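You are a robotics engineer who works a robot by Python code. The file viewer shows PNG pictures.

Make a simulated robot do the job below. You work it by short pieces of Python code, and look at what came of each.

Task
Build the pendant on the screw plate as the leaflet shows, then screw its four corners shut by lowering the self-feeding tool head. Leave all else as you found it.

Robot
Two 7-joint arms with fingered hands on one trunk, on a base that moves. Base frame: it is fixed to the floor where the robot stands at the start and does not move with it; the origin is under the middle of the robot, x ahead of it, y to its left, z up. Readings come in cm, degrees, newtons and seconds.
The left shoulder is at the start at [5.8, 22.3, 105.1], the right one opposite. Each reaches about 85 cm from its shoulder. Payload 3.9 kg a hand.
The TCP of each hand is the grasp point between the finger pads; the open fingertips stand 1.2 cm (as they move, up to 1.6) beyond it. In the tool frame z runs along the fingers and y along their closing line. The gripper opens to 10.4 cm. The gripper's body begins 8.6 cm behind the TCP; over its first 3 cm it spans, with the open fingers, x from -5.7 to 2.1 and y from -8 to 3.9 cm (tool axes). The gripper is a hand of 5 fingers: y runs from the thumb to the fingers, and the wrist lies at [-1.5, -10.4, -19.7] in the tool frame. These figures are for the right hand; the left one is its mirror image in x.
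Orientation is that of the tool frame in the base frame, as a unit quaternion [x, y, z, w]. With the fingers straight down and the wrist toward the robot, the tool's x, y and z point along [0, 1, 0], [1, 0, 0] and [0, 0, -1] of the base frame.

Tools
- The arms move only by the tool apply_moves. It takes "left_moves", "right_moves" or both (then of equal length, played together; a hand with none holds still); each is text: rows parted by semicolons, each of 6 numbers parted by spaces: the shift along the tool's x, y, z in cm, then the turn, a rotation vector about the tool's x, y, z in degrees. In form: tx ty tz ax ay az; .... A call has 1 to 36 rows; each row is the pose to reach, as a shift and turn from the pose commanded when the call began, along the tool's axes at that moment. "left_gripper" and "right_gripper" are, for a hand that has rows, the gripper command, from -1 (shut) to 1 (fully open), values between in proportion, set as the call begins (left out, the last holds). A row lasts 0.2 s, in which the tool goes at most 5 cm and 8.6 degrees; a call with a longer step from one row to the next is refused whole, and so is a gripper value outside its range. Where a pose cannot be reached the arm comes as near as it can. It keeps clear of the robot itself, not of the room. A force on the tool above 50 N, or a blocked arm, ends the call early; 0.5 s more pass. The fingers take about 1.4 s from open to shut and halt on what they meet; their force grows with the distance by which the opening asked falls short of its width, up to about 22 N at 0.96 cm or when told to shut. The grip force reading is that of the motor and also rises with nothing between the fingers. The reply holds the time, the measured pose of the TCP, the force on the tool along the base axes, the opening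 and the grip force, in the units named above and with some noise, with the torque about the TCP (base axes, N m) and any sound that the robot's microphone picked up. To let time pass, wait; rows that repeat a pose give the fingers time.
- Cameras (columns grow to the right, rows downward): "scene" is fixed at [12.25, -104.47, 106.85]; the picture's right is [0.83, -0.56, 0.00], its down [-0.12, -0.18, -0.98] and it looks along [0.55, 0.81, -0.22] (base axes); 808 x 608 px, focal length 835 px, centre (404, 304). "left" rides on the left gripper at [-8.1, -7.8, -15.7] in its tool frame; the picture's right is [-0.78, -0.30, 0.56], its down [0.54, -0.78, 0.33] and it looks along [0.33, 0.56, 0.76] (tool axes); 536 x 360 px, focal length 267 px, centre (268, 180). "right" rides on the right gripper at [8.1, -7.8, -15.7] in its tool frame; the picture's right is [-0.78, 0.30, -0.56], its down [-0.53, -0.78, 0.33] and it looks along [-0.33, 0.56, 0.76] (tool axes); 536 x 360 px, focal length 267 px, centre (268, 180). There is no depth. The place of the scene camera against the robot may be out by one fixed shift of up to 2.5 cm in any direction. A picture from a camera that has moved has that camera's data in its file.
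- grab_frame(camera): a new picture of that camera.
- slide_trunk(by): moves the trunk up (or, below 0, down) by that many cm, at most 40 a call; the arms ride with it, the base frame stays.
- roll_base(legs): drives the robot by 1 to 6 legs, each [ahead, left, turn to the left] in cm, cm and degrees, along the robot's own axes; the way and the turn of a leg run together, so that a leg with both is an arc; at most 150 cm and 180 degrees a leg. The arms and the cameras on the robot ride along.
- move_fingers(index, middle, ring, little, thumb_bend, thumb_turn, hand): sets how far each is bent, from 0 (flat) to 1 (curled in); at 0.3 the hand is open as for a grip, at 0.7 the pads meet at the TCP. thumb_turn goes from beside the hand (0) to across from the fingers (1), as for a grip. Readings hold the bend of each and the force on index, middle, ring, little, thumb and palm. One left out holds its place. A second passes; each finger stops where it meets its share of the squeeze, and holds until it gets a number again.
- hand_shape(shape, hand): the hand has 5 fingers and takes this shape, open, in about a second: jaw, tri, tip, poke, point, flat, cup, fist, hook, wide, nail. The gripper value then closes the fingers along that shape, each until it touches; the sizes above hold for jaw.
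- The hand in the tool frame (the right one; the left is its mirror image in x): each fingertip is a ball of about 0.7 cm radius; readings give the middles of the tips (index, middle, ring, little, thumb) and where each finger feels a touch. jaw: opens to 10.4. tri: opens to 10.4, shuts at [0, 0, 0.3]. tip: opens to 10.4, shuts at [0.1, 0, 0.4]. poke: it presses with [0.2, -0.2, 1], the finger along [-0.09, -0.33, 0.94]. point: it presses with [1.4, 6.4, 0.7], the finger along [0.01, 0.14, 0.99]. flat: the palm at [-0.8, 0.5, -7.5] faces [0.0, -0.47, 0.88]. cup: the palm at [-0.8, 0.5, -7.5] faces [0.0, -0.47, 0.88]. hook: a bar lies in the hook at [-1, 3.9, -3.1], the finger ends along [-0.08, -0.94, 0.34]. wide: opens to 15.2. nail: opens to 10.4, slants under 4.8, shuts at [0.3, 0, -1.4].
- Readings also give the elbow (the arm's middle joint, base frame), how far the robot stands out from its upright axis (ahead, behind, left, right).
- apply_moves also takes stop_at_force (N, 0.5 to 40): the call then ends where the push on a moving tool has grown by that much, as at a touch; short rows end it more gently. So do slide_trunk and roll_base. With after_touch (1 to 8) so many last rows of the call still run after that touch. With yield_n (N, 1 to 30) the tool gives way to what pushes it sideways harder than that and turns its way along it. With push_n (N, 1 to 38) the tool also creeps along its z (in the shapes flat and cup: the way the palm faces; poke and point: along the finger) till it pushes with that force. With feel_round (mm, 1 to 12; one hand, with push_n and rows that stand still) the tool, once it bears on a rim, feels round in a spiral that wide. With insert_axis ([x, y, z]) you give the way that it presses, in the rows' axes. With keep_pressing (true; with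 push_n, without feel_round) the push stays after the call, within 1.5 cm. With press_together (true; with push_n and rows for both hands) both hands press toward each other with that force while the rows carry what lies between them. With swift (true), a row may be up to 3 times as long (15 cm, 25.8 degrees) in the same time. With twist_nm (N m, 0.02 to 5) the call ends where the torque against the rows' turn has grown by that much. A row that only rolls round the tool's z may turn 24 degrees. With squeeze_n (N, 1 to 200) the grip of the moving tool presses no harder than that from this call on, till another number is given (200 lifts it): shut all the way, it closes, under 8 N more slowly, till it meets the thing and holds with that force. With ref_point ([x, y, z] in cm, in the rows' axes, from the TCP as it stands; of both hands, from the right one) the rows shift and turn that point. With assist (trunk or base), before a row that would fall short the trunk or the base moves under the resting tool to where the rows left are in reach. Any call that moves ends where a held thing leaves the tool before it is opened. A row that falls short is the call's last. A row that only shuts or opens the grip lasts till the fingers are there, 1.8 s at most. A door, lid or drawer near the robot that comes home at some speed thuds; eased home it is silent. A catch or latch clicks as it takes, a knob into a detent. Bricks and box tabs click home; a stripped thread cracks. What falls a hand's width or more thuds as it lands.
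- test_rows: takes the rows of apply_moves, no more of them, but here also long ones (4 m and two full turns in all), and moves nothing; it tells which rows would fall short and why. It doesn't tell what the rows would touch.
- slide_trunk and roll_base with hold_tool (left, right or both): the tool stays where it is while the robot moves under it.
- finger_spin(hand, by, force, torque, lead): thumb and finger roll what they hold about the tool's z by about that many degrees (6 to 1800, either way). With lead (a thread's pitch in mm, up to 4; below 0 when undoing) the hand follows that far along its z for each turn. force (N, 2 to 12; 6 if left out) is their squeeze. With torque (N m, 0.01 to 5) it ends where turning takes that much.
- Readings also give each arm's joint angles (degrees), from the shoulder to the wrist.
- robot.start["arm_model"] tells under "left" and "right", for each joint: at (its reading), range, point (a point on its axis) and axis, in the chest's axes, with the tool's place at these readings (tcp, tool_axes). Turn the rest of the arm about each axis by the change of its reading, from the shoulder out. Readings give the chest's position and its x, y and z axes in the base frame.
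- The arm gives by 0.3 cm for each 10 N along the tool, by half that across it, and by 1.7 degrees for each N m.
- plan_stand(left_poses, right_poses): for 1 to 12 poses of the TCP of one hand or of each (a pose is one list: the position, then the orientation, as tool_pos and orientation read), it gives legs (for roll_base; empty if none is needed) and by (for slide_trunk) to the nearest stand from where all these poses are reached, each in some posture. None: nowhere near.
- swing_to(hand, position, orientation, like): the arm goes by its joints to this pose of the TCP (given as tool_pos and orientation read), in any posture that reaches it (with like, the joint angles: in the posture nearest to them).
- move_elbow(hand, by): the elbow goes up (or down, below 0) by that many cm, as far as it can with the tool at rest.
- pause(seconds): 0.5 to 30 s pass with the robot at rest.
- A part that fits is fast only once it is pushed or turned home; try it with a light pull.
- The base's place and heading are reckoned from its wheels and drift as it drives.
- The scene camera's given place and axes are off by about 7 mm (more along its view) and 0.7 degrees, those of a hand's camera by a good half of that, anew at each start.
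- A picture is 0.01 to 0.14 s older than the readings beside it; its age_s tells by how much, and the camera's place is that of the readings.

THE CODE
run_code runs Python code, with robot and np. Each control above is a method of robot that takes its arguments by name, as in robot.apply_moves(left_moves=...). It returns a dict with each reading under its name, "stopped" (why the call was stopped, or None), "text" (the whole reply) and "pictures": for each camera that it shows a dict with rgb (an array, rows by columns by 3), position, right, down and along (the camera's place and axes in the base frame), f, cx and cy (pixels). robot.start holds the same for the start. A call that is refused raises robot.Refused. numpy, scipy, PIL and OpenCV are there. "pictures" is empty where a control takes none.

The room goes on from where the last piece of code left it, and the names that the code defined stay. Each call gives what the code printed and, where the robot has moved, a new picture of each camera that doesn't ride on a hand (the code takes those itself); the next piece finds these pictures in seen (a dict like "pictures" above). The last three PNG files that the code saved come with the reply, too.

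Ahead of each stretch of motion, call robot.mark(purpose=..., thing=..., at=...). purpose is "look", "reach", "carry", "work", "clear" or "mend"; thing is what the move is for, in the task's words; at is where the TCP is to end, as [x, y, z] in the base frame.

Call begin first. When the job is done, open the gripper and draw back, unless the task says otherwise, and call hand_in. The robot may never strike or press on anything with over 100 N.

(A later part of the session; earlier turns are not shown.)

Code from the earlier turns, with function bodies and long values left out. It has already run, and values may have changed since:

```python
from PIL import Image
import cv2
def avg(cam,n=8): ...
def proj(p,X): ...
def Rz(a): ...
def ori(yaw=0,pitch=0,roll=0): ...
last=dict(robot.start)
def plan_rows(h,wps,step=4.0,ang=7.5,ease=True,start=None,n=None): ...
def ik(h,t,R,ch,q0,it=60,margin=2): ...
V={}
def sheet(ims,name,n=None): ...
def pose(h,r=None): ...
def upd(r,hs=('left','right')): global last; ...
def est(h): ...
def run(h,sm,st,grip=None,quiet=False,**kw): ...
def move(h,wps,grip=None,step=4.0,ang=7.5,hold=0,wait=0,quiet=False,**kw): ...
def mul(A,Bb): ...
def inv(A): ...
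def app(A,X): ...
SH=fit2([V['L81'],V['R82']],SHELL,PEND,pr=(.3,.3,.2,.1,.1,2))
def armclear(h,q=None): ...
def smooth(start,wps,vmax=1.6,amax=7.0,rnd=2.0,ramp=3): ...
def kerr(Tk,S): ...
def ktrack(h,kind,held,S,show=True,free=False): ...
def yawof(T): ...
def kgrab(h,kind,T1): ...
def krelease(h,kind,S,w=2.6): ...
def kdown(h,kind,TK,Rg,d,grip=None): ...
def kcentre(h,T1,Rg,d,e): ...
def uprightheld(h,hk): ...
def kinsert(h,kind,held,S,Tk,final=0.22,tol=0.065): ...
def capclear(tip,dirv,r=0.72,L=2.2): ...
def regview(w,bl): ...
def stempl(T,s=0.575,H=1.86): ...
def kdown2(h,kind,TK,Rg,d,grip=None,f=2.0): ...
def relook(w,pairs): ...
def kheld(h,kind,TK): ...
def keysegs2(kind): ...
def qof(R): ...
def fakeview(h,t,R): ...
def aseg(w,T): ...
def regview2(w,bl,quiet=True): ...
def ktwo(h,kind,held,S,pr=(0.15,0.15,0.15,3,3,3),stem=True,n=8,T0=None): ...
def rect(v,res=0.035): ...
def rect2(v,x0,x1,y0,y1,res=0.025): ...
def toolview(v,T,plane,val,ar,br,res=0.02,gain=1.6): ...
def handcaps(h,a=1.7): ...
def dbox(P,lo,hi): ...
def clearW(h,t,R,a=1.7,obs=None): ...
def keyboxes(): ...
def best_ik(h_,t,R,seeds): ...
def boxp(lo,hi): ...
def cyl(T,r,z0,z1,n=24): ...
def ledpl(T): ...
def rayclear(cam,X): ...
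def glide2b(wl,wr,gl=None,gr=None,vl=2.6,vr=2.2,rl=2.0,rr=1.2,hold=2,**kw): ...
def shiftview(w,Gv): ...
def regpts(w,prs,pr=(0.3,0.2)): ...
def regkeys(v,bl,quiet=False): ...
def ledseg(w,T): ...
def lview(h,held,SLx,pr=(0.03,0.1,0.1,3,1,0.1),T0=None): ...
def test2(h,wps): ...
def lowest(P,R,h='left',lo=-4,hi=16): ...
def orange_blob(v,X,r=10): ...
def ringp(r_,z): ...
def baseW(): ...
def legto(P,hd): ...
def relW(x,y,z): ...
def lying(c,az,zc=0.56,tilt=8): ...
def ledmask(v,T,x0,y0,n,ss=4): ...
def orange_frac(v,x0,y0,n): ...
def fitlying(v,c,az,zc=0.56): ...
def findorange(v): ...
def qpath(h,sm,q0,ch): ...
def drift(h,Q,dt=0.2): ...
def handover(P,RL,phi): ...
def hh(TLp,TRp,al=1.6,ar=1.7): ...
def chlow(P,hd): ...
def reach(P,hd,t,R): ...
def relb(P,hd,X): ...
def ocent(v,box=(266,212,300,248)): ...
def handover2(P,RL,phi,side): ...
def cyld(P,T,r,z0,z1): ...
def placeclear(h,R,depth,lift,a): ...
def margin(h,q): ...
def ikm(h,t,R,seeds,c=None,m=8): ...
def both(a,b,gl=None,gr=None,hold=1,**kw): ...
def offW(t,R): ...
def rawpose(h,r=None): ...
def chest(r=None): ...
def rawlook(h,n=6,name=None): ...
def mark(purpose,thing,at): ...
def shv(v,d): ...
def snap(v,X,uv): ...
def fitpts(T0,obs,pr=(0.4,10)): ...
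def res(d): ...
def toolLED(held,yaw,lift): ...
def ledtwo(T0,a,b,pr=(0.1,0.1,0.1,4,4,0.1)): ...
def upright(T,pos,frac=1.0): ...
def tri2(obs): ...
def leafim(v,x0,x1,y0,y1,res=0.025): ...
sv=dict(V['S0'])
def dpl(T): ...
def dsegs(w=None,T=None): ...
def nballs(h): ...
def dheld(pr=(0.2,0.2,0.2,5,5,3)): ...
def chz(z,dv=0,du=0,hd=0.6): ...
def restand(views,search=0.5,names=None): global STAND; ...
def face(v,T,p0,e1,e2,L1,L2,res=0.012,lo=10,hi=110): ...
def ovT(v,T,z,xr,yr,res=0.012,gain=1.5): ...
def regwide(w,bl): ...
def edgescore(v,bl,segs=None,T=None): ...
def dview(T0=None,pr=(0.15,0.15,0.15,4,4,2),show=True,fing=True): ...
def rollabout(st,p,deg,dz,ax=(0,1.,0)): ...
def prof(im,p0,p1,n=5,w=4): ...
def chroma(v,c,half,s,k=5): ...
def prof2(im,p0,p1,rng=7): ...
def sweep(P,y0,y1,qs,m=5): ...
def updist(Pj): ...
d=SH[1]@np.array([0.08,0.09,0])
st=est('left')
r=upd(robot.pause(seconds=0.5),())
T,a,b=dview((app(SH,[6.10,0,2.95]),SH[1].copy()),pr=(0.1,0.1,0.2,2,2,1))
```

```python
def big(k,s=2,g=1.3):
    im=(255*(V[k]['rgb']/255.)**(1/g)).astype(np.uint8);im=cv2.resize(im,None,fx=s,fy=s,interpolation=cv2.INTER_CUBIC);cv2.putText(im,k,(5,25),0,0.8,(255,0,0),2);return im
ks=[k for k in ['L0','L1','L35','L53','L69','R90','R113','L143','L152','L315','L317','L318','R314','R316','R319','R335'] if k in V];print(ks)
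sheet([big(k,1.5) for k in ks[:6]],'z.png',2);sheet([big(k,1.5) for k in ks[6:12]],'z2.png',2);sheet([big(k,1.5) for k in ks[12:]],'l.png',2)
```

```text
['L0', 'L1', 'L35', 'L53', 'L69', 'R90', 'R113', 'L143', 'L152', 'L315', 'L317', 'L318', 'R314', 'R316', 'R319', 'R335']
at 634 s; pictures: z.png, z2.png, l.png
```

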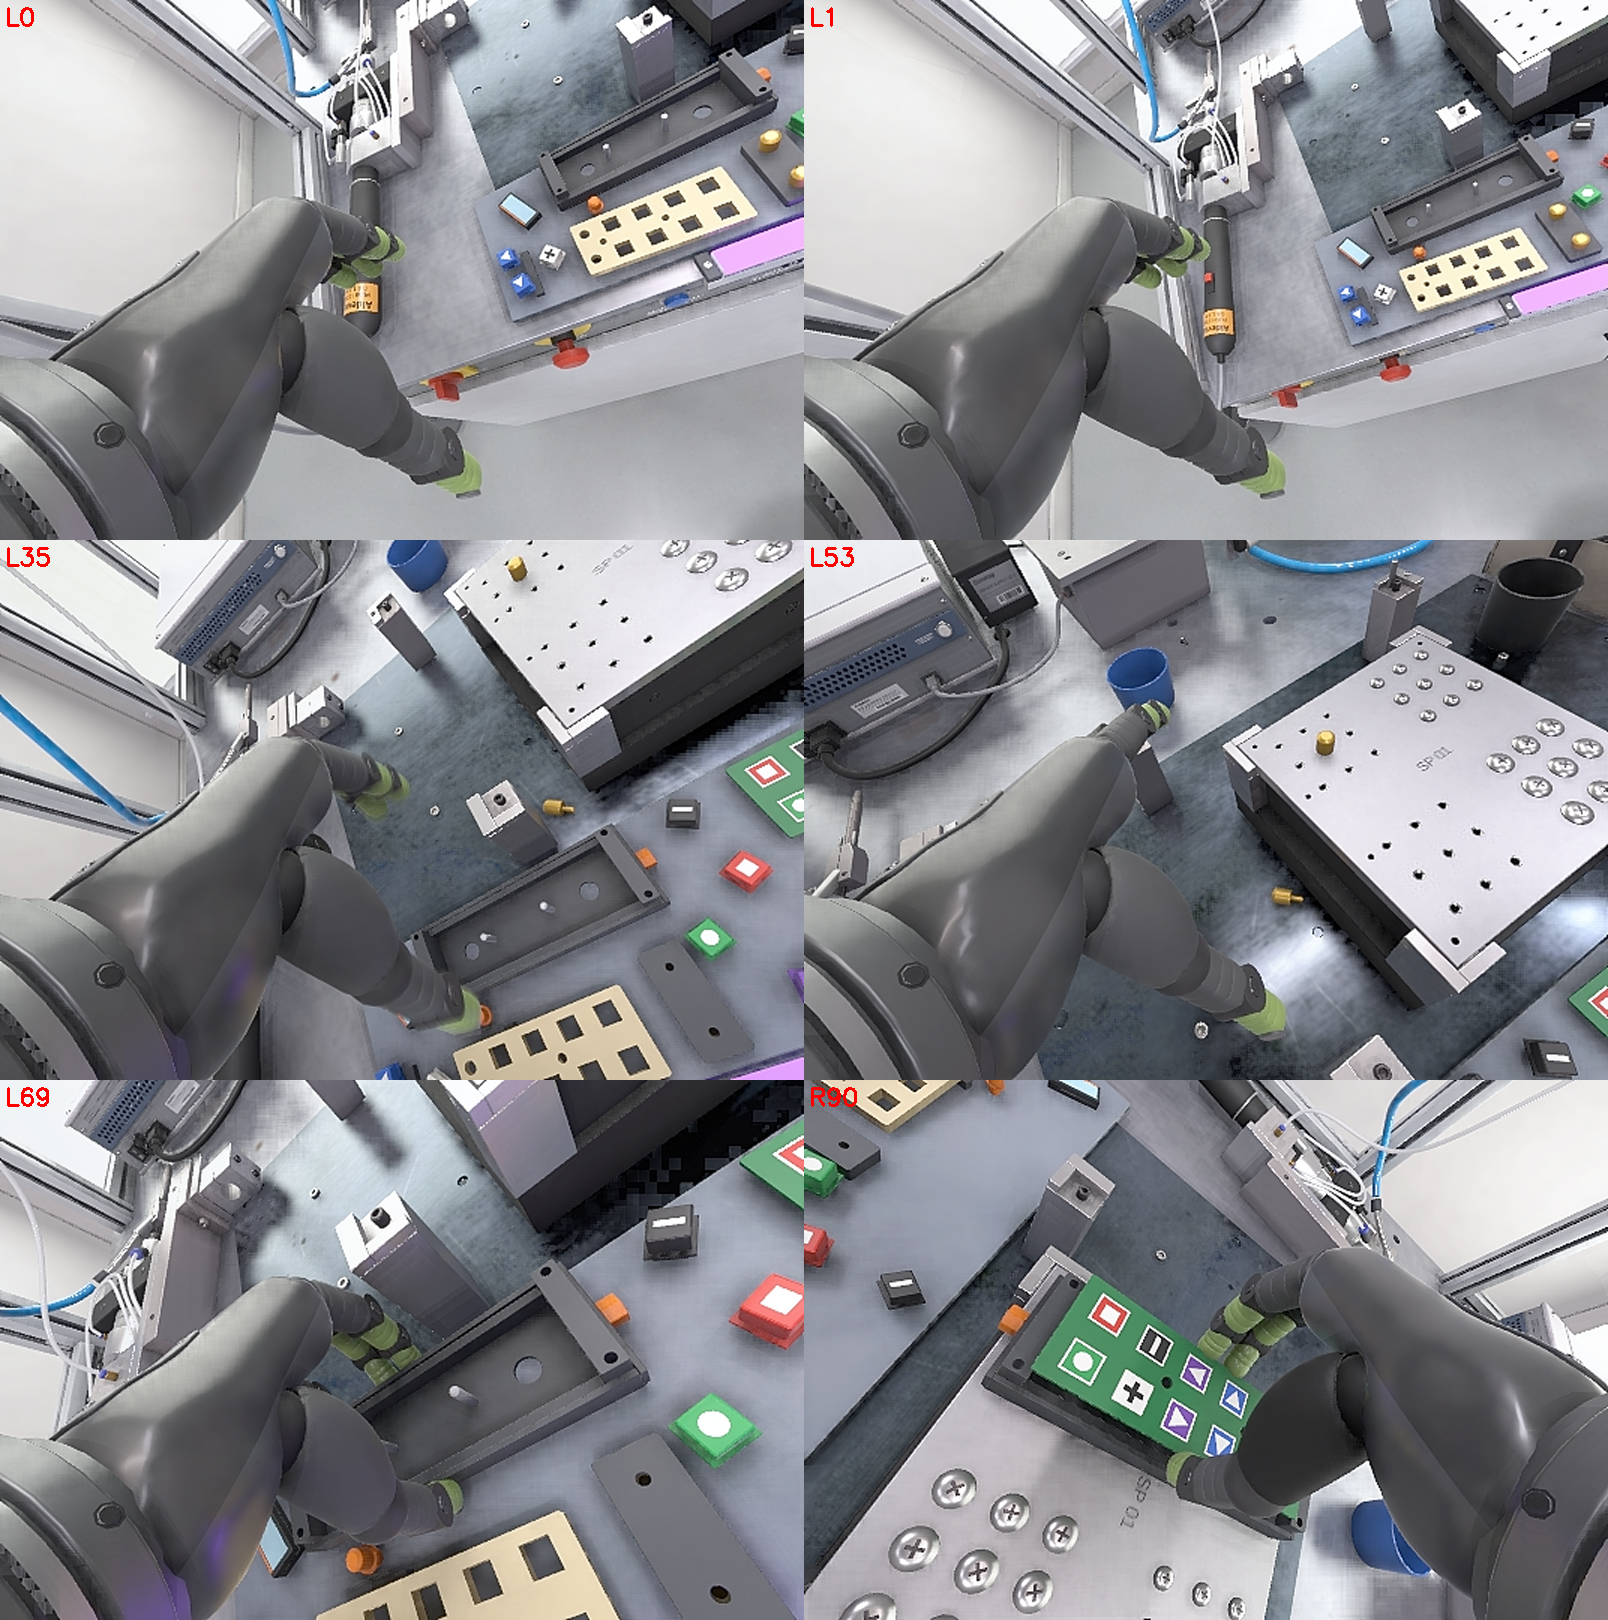

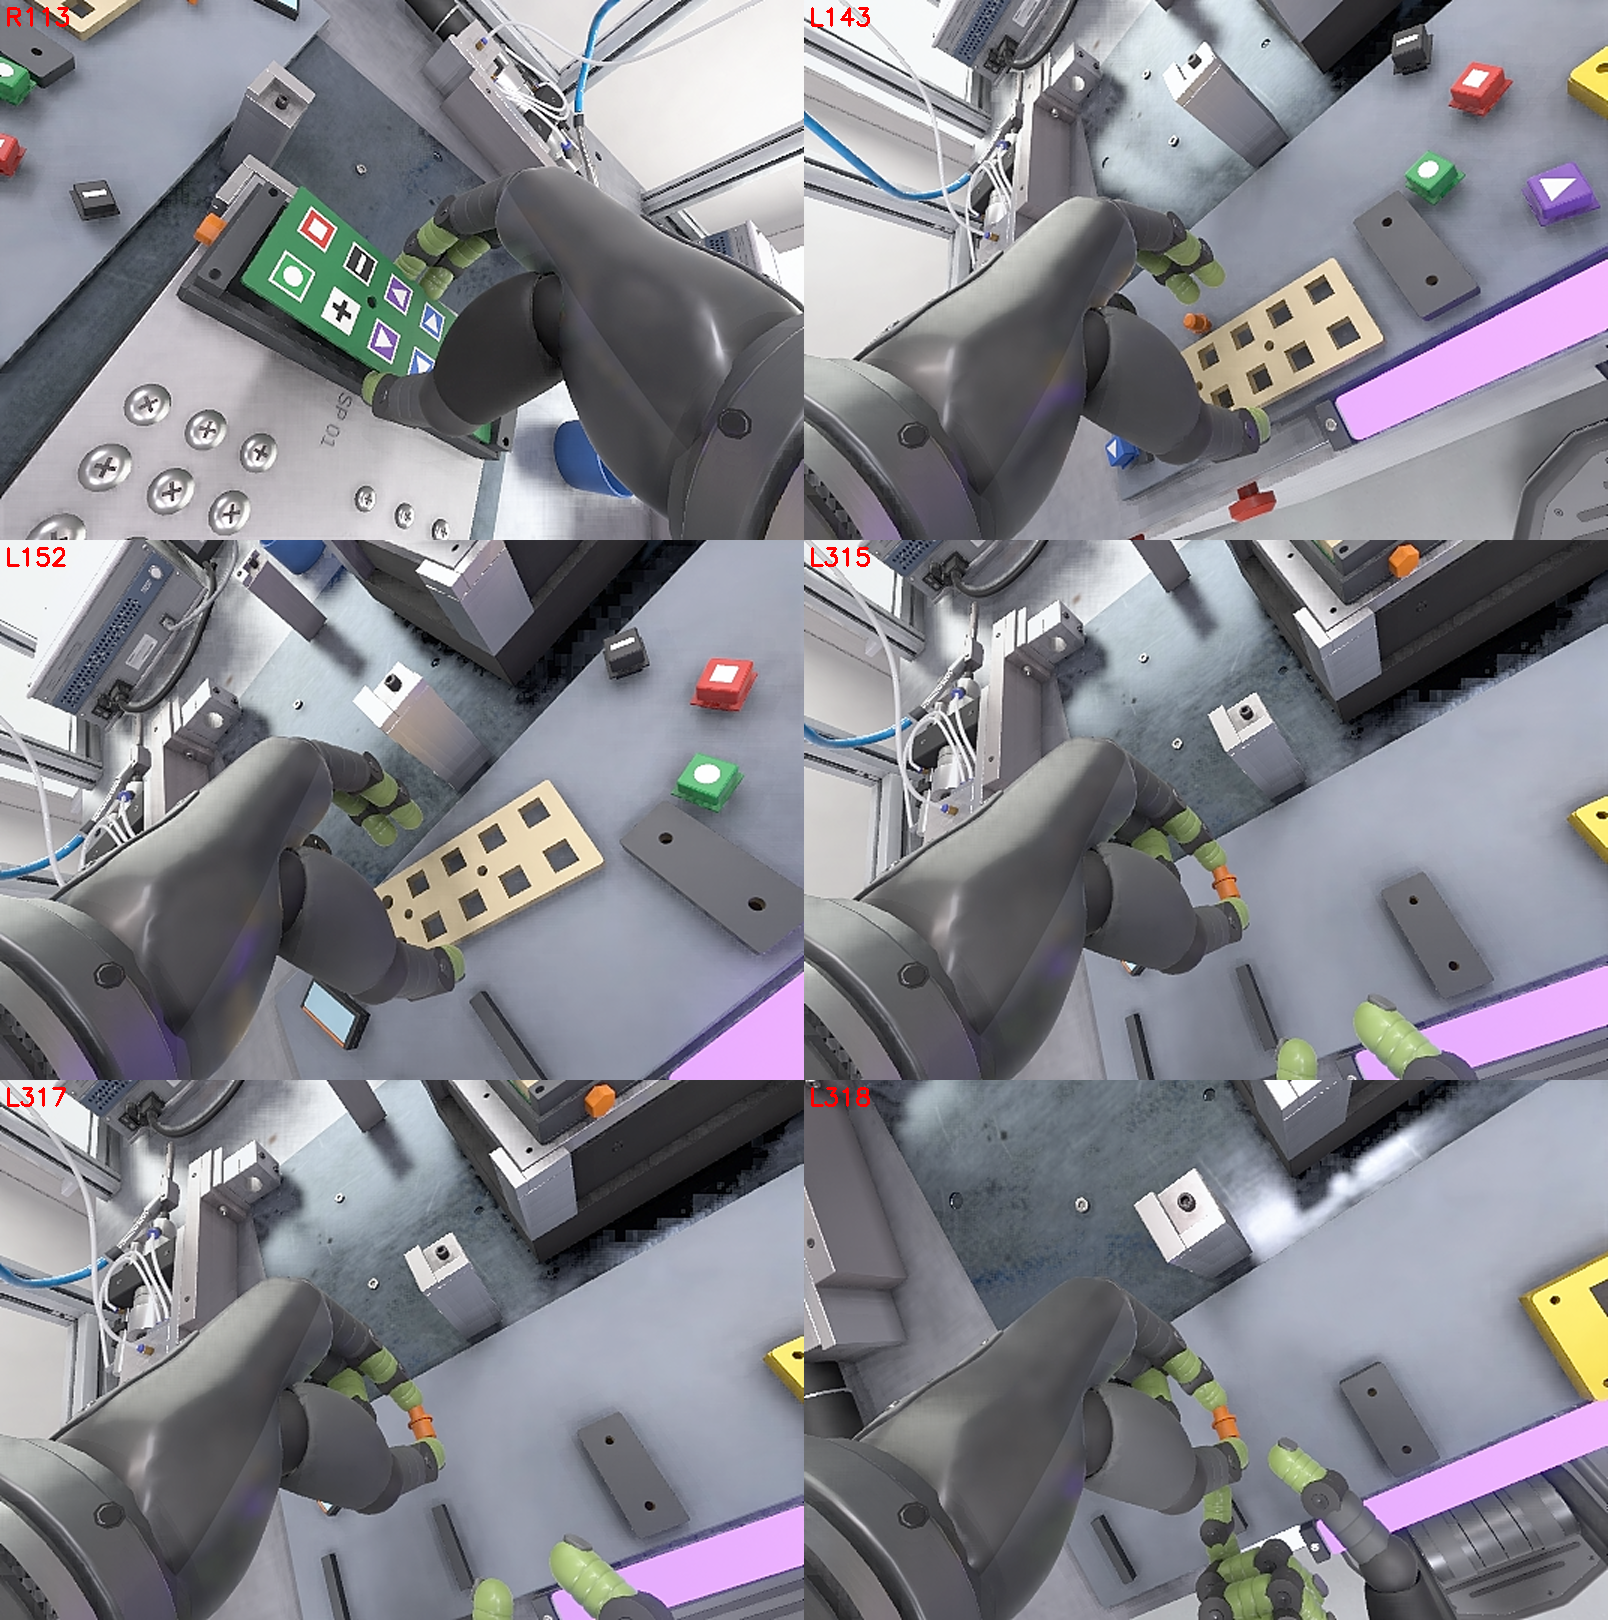

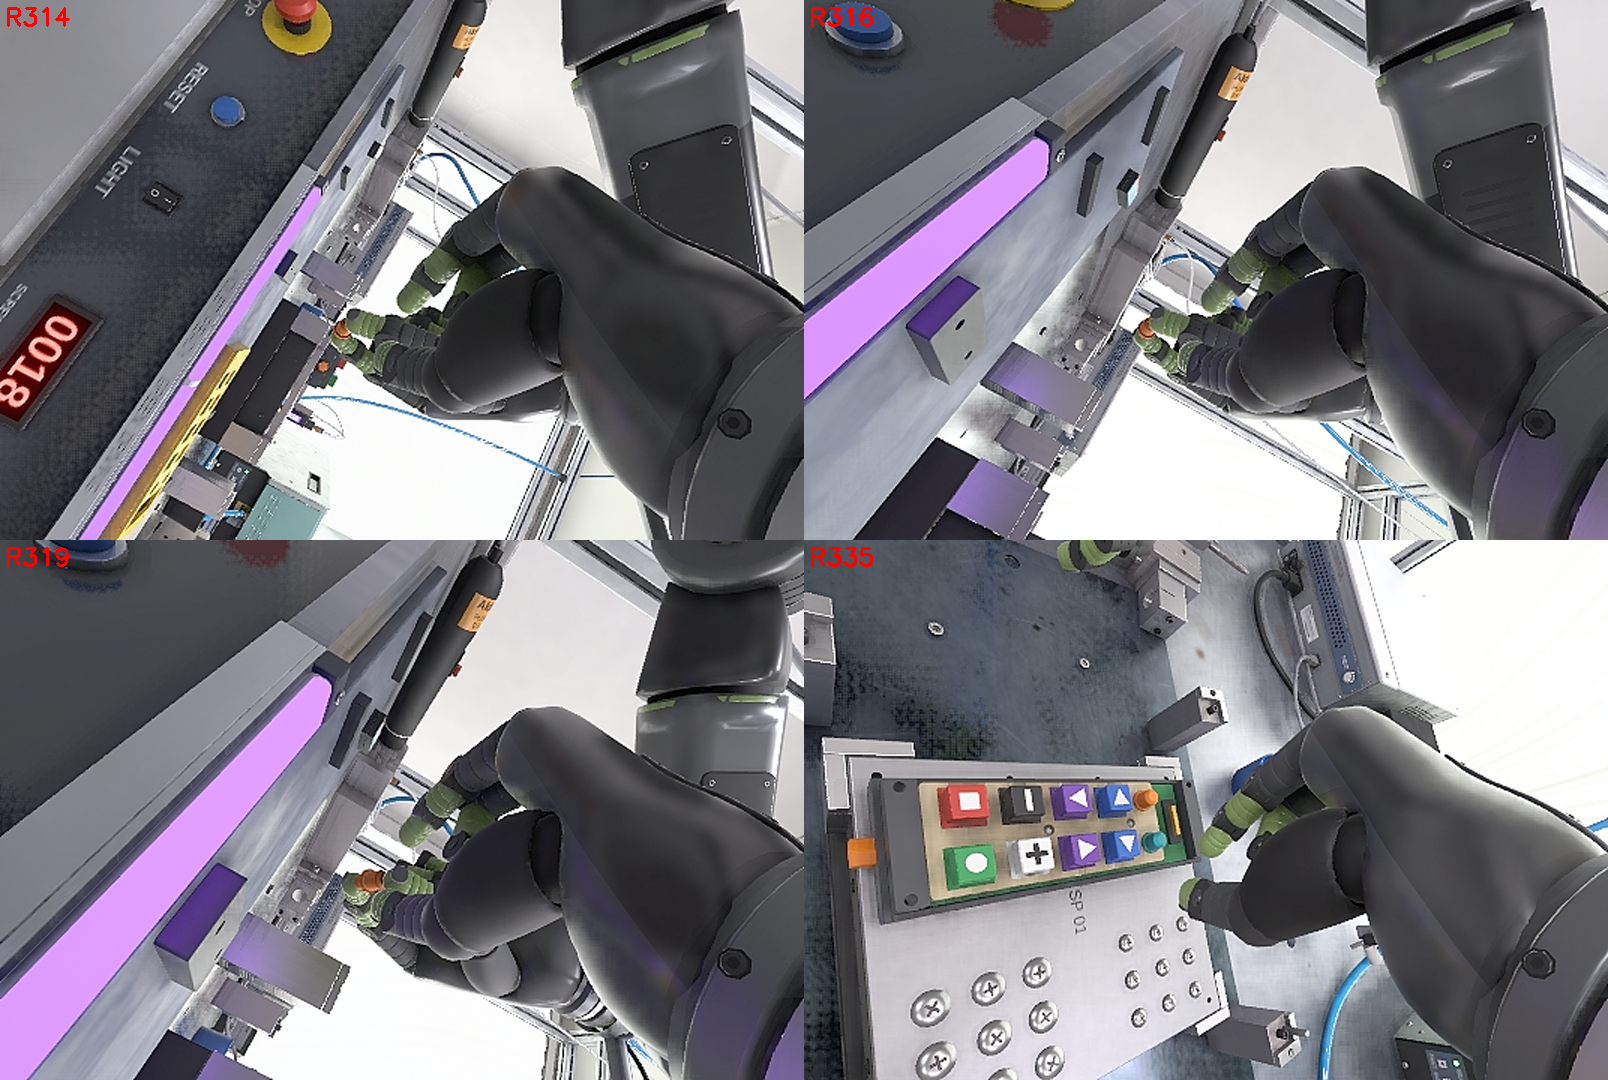

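```python
out=[]
for k,v in V.items():
    try:
        n=0
        for X in ([86,-10,130],[86,-10,160],[90,20,150],[70,30,150],[110,0,150],[70,0,170],[100,0,180]):
            X=np.array(X,float)
            if (X-v['position'])@v['along']>5:
                u=proj(v,X)
                if 0<u[0]<536 and 0<u[1]<360: n+=1
        if n: out.append((k,n))
    except Exception as e: pass
print(out)
```

```text
[('R3', 5), ('R314', 4), ('R316', 1), ('R319', 1)]
at 634 s; pictures: none, as the robot has not moved
```

```python
Image.fromarray(big('R3',3,1.0)).save('z.png');Image.fromarray(big('R314',3,0.7)).save('z2.png')
for k in ('R3','R314'): print(V[k]['position'],V[k]['along'],V[k]['right'])
```

```text
[ 32.39 -27.34 112.4 ] [0.96 0.02 0.27] [-0.11 -0.88  0.47]
[20.57 -5.65 88.16] [0.97 0.21 0.08] [-0.18  0.49  0.86]
at 634 s; pictures: z.png, z2.png
```

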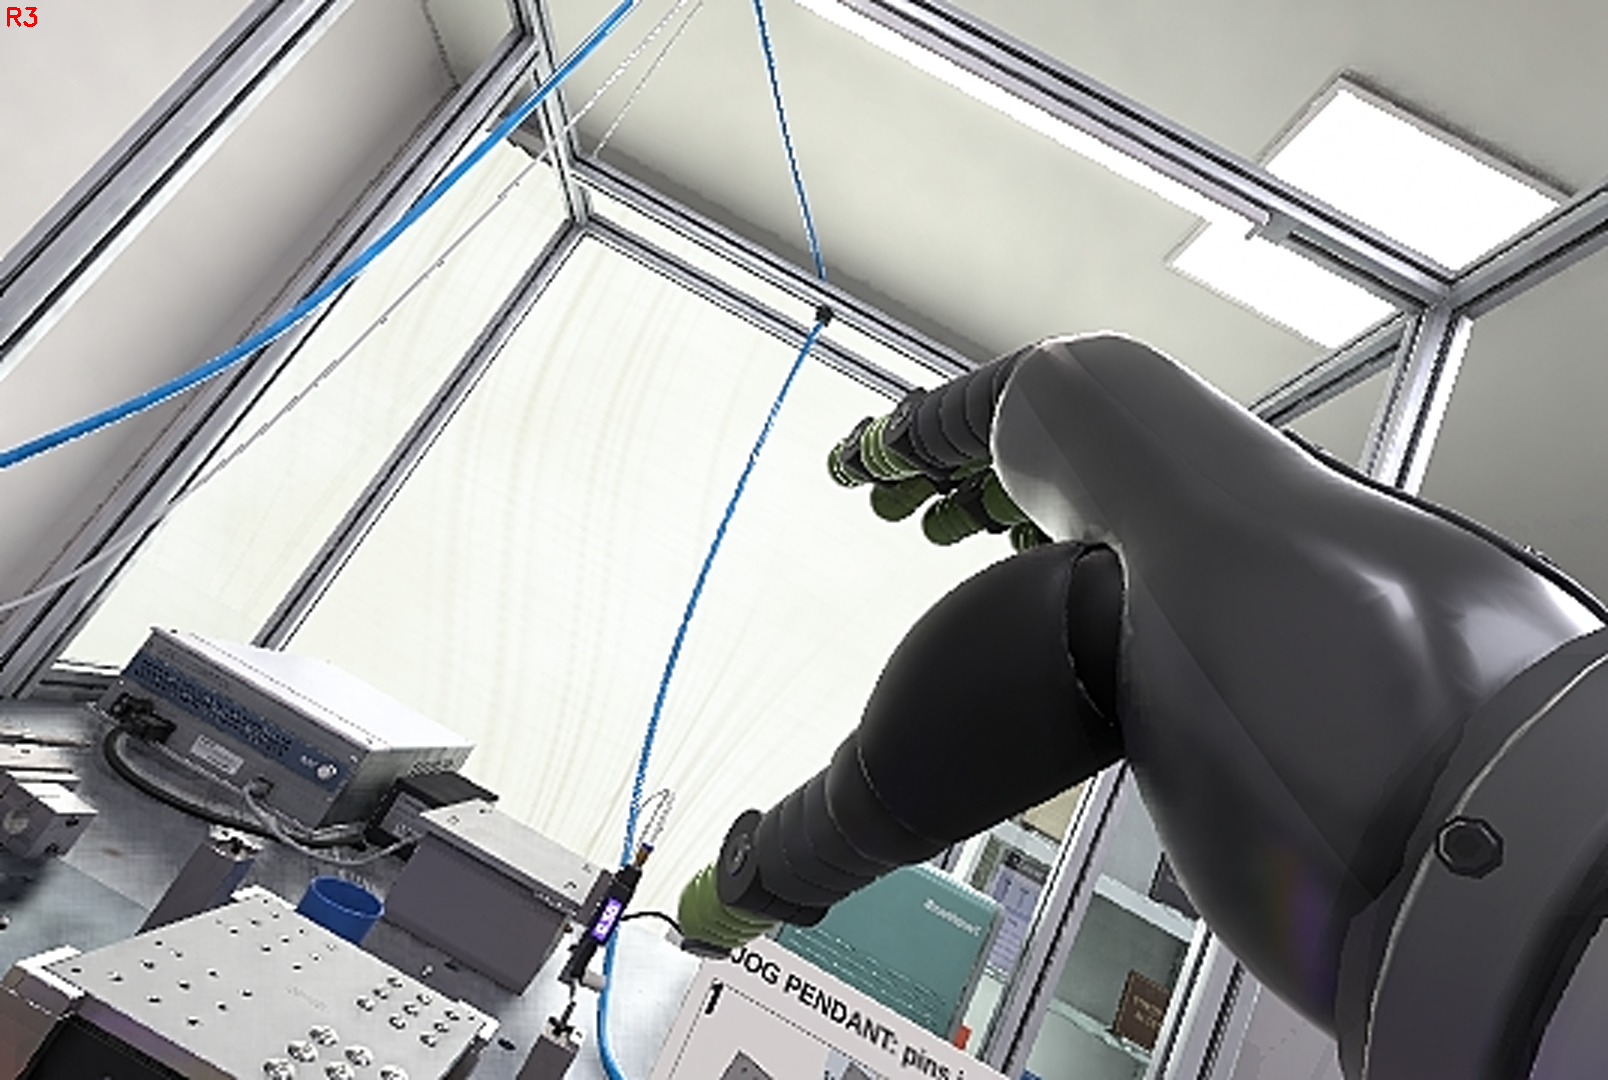

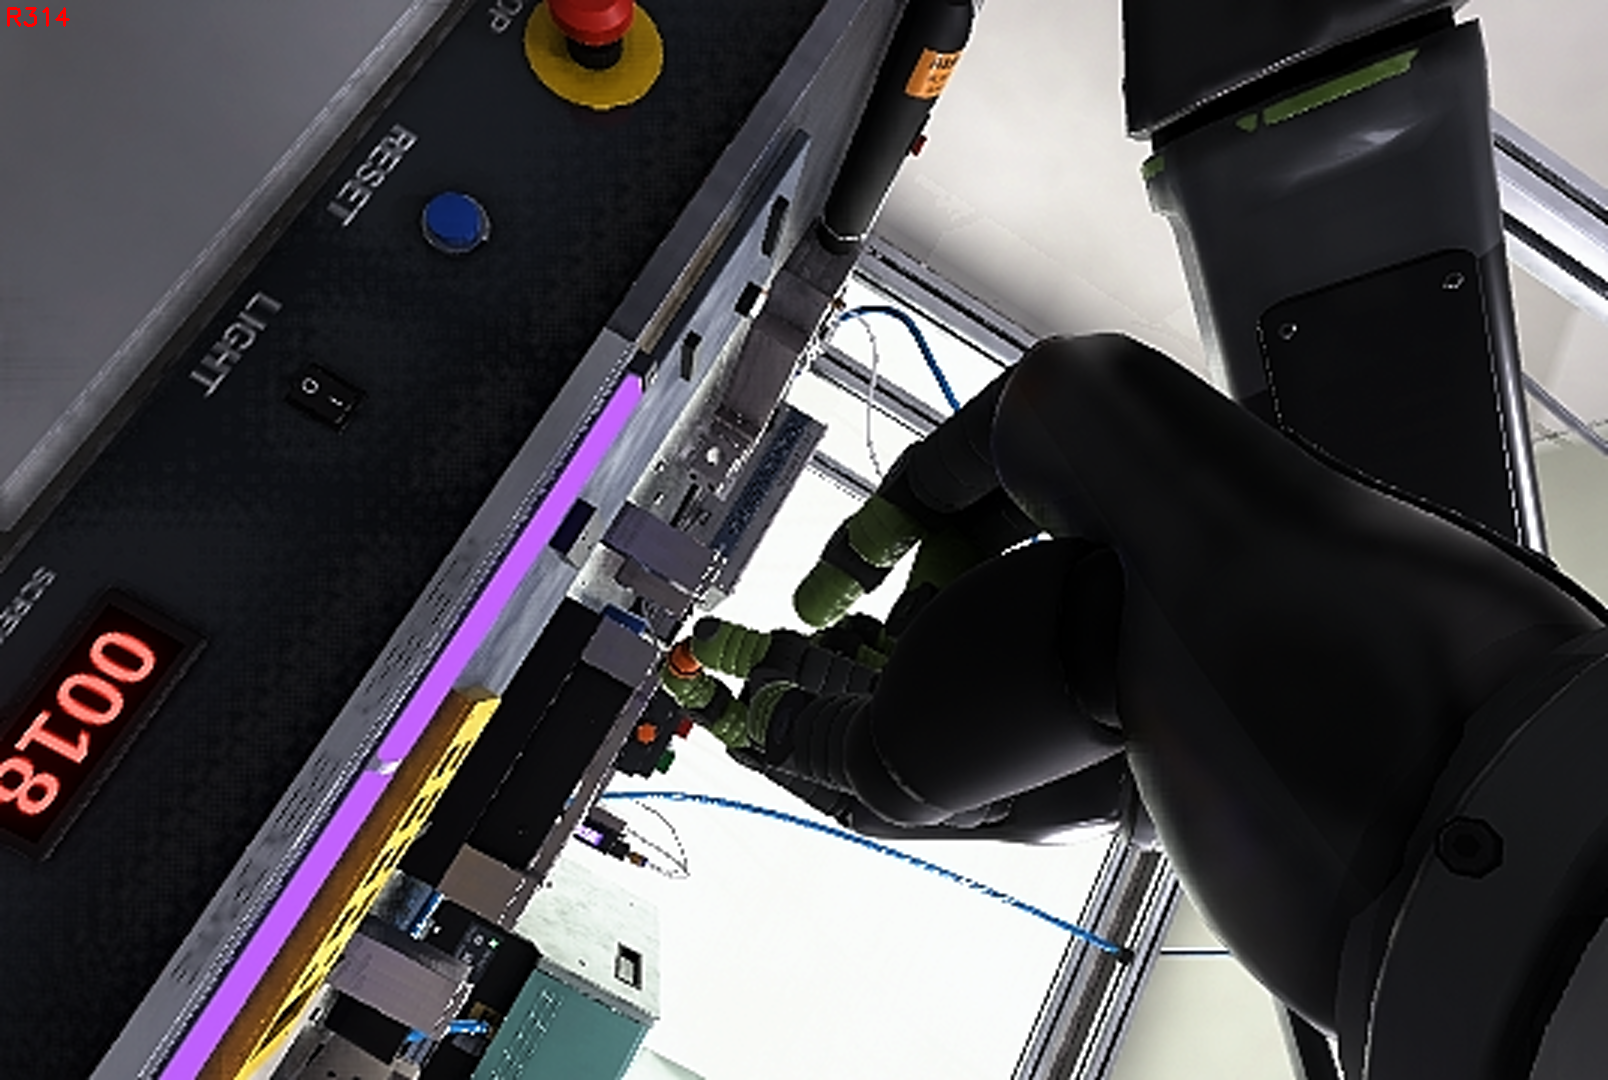

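```python
def crop(k,x0,y0,x1,y1,s,g=1.3):
    v=V[k] if isinstance(k,str) else k
    im=(255*(v['rgb'][y0:y1,x0:x1]/255.)**(1/g)).astype(np.uint8);im=cv2.resize(im,None,fx=s,fy=s,interpolation=cv2.INTER_CUBIC)
    for u in range((x0//10+1)*10,x1,10):
        cv2.line(im,((u-x0)*s,0),((u-x0)*s,6),(255,255,0),1)
        if u%20==0: cv2.putText(im,str(u),((u-x0)*s-12,20),0,0.4,(255,0,0),1)
    for u in range((y0//10+1)*10,y1,10):
        cv2.line(im,(0,(u-y0)*s),(6,(u-y0)*s),(255,255,0),1)
        if u%20==0: cv2.putText(im,str(u),(8,(u-y0)*s+4),0,0.4,(255,0,0),1)
    return im
sheet([crop('L1',220,0,360,260,5),crop('L0',190,0,330,260,5)],'z.png')
sheet([crop('L315',50,20,220,220,5),crop('L317',50,20,220,220,5)],'z2.png')
sv['rgb']=avg('scene',8)['rgb'];Image.fromarray(crop(sv,160,130,480,330,5)).save('l.png')
```

```text
at 634 s; pictures: z.png, z2.png, l.png
```

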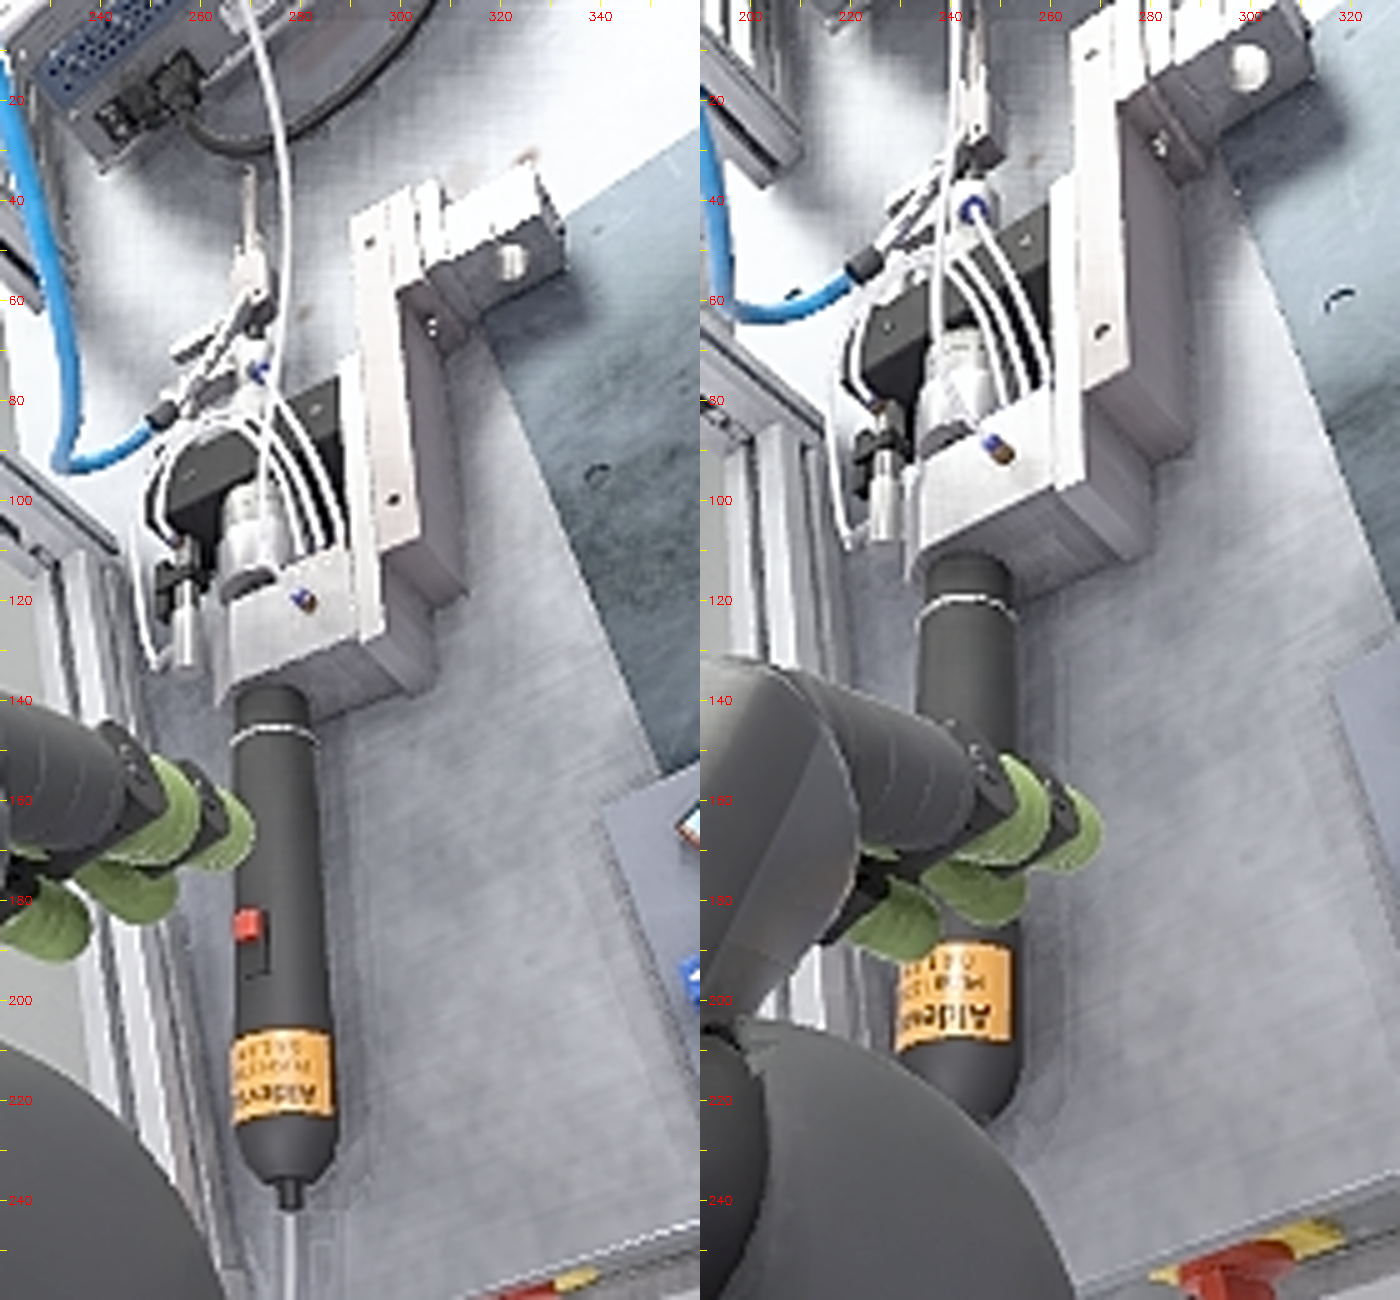

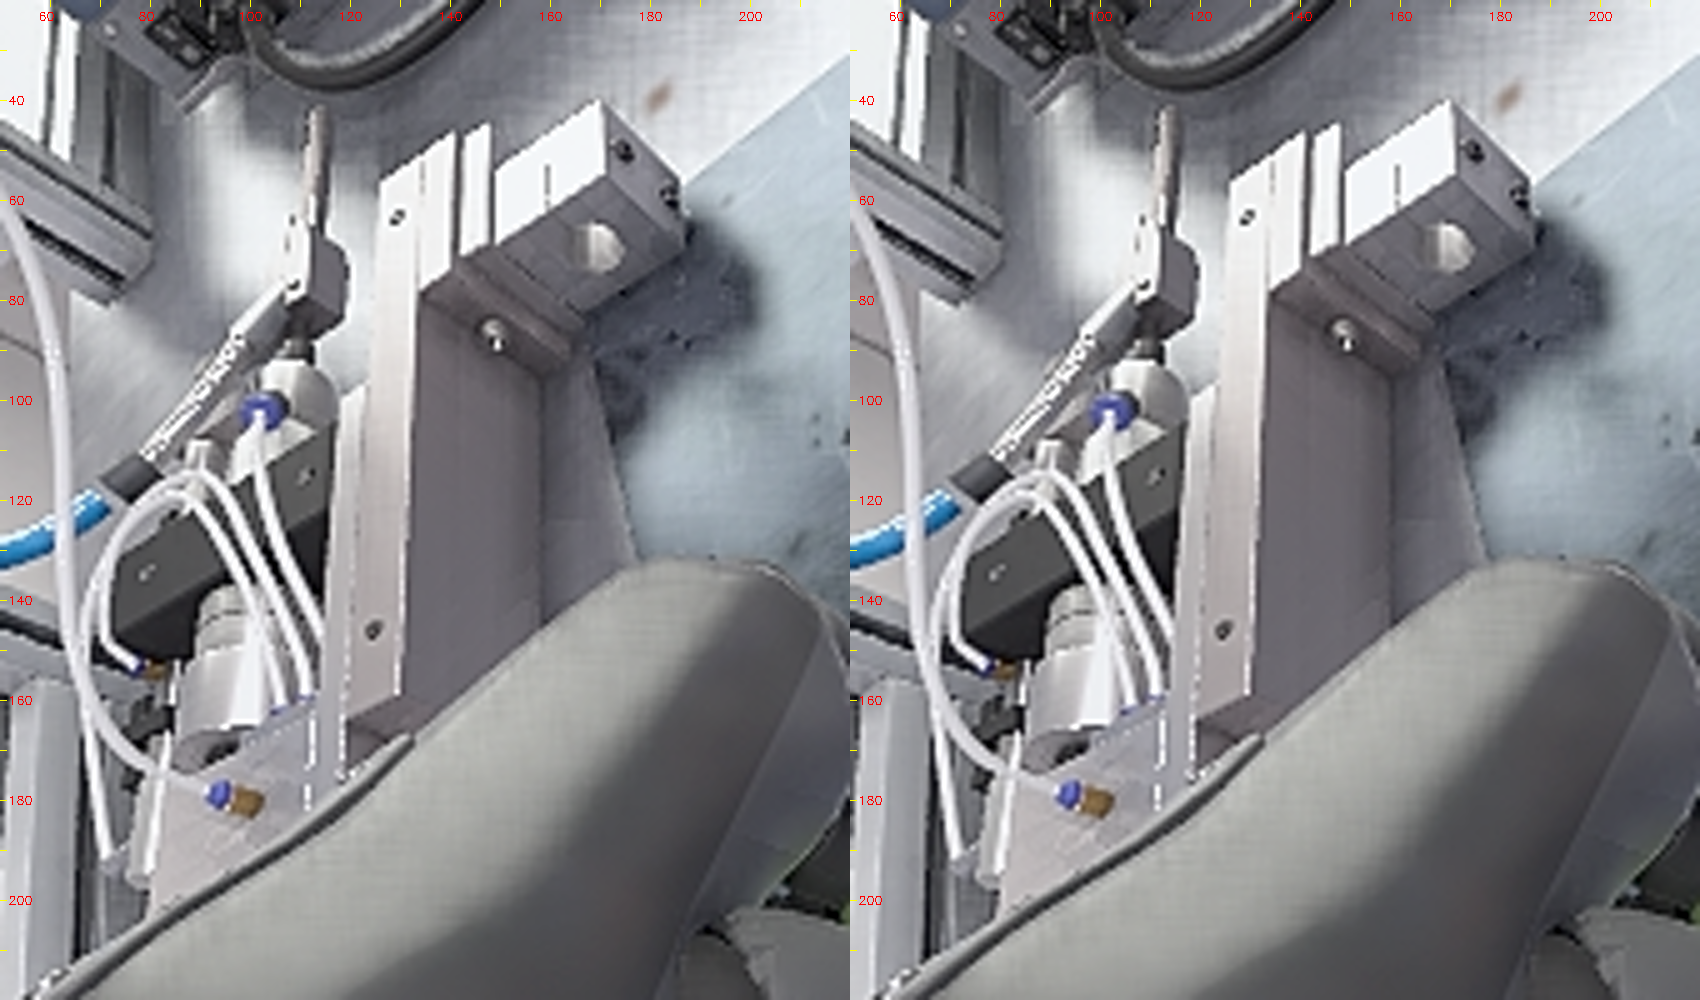

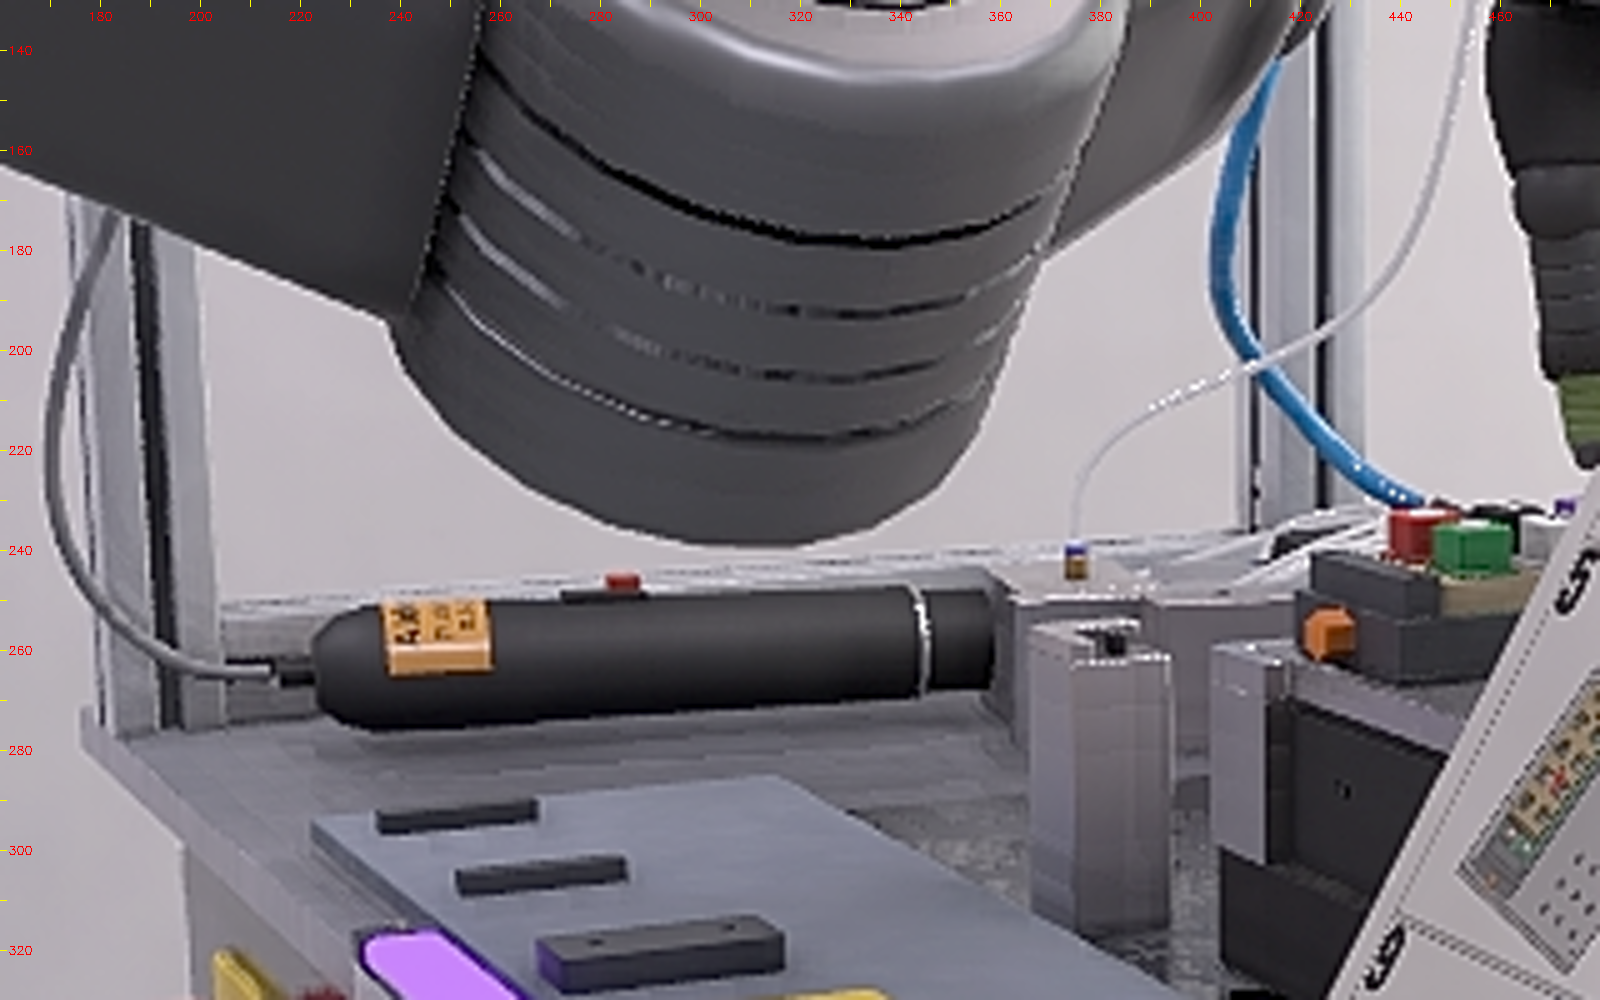

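```python
bp,hd0=baseW();print(bp,hd0,chest()[0],last['right_joint angles'],{k:last[k] for k in last if 'stands' in k or 'out' in k})
ch=chest()
def rotch(ch,th,c=None,d=(0,0)):
    c=np.r_[bp if c is None else c,0];Q=Rz(th);return (c+Q@(ch[0]-c)+np.r_[d,0],Q@ch[1])
def rotT(T,th): 
    c=np.r_[bp,0];Q=Rz(th);return (c+Q@(T[0]-c),Q@T[1])
ch2=rotch(ch,16)
for P_,yw in (([80,12,102],10),([84,10,102],20),([86,12,102],10),([88,10,103],25),([76,12,100],0)):
    TL=(np.array(P_,float),ori(yw));pre=rotT(TL,-16)
    st=est('left');sm=smooth(st,[(st[0]+[0,0,4],st[1]),(0.5*(st[0]+pre[0])+[0,0,4],ori(-60)),pre],vmax=2,amax=8,rnd=1.5)
    q=np.array(last['left_joint angles'])
    for p,Q in sm: q,e,P=ik('left',p,Q,ch,q)
    Pw=(P-np.r_[bp,0])@Rz(16).T+np.r_[bp,0]
    print(P_,yw,len(sm),np.round(pre[0],1),np.round(q),round(e,2),'elb',np.round(Pw[3]),'upd',round(updist(Pw),1))
q=np.array(last['right_joint angles'])
for c_,nm in ((ch,'now'),(ch2,'turned')):
    q=np.array(last['right_joint angles'])
    for p,Q in plan_rows('right',[(np.array([61.1,-19.5,90]),ori(0)),(np.array([61.1,-19.5,82.5]),ori(0)),(np.array([66,-17,97]),ori(30)),(np.array([86.3,-9.8,96]),ori(90)),(np.array([86.3,-9.8,91.8]),ori(90))],start=pose('right')):
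        q,e,P=ik('right',p,Q,c_,q)
        if abs(p[2]-82.5)<0.01 or abs(p[2]-91.8)<0.01: print(nm,np.round(p,1),np.round(q),round(e,2),np.round(P[3]),armclear('right',q))
```

```text
[26.3 -7.9] -15.8 [ 25.18  -7.41 117.38] [67.4, 13.1, -53.9, 84.6, 56.9, -77.8, 5.5] {'stands out': [71.0, 37.3, 37.9, 35.7], "right joints allow a turn about the tool's z of": [170.0, -160.0], "left joints allow a turn about the tool's z of": [0.0, -160.0], 'left hand out of reach, approached as far as the arm can': 'row 6 (row 6: the arm is stretched; short by 0.3 cm and 1.0 degrees)'}
[80, 12, 102] 10 15 [ 83.4  -3.6 102. ] [ 138.   29. -145.  106.   81.  -45.   86.] 0.0 elb [ 50.  30. 137.] upd 12.0
[84, 10, 102] 20 16 [ 86.7  -6.6 102. ] [ 134.   19. -145.   95.   88.  -48.   91.] 0.0 elb [ 53.  24. 137.] upd 16.3
[86, 12, 102] 10 15 [ 89.2  -5.2 102. ] [ 132.   24. -145.   91.   90.  -42.   75.] 0.0 elb [ 53.  27. 135.] upd 13.8
[88, 10, 103] 25 17 [ 90.5  -7.7 103. ] [ 130.   14. -145.   82.   96.  -50.   86.] 0.0 elb [ 55.  22. 136.] upd 18.6
[76, 12, 100] 0 14 [ 79.6  -2.5 100. ] [ 138.   37. -144.  116.   71.  -43.   84.] 0.0 elb [ 49.  33. 135.] upd 9.8
now [ 61.1 -19.5  82.5] [ 41.  26. -70. 125.  14. -92.  62.] 0.0 [ 38. -47.  94.] [26.4, 21.8, 17.9]
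now [86.3 -9.8 91.8] [ 85. -21. -61.   4.  95. -79. -85.] 2.72 [ 55. -29. 112.] [23.5, 10.6, 13.8]
turned [ 61.1 -19.5  82.5] [ 33.  40. -64. 135.  11. -96.  72.] 0.0 [ 43. -50.  95.] [33.0, 24.2, 19.0]
turned [86.3 -9.8 91.8] [ 74.   9. -55.  45.  87. -80. -62.] 0.0 [ 60. -33. 108.] [21.9, 4.9, 6.4]
at 634 s; pictures: none, as the robot has not moved
```

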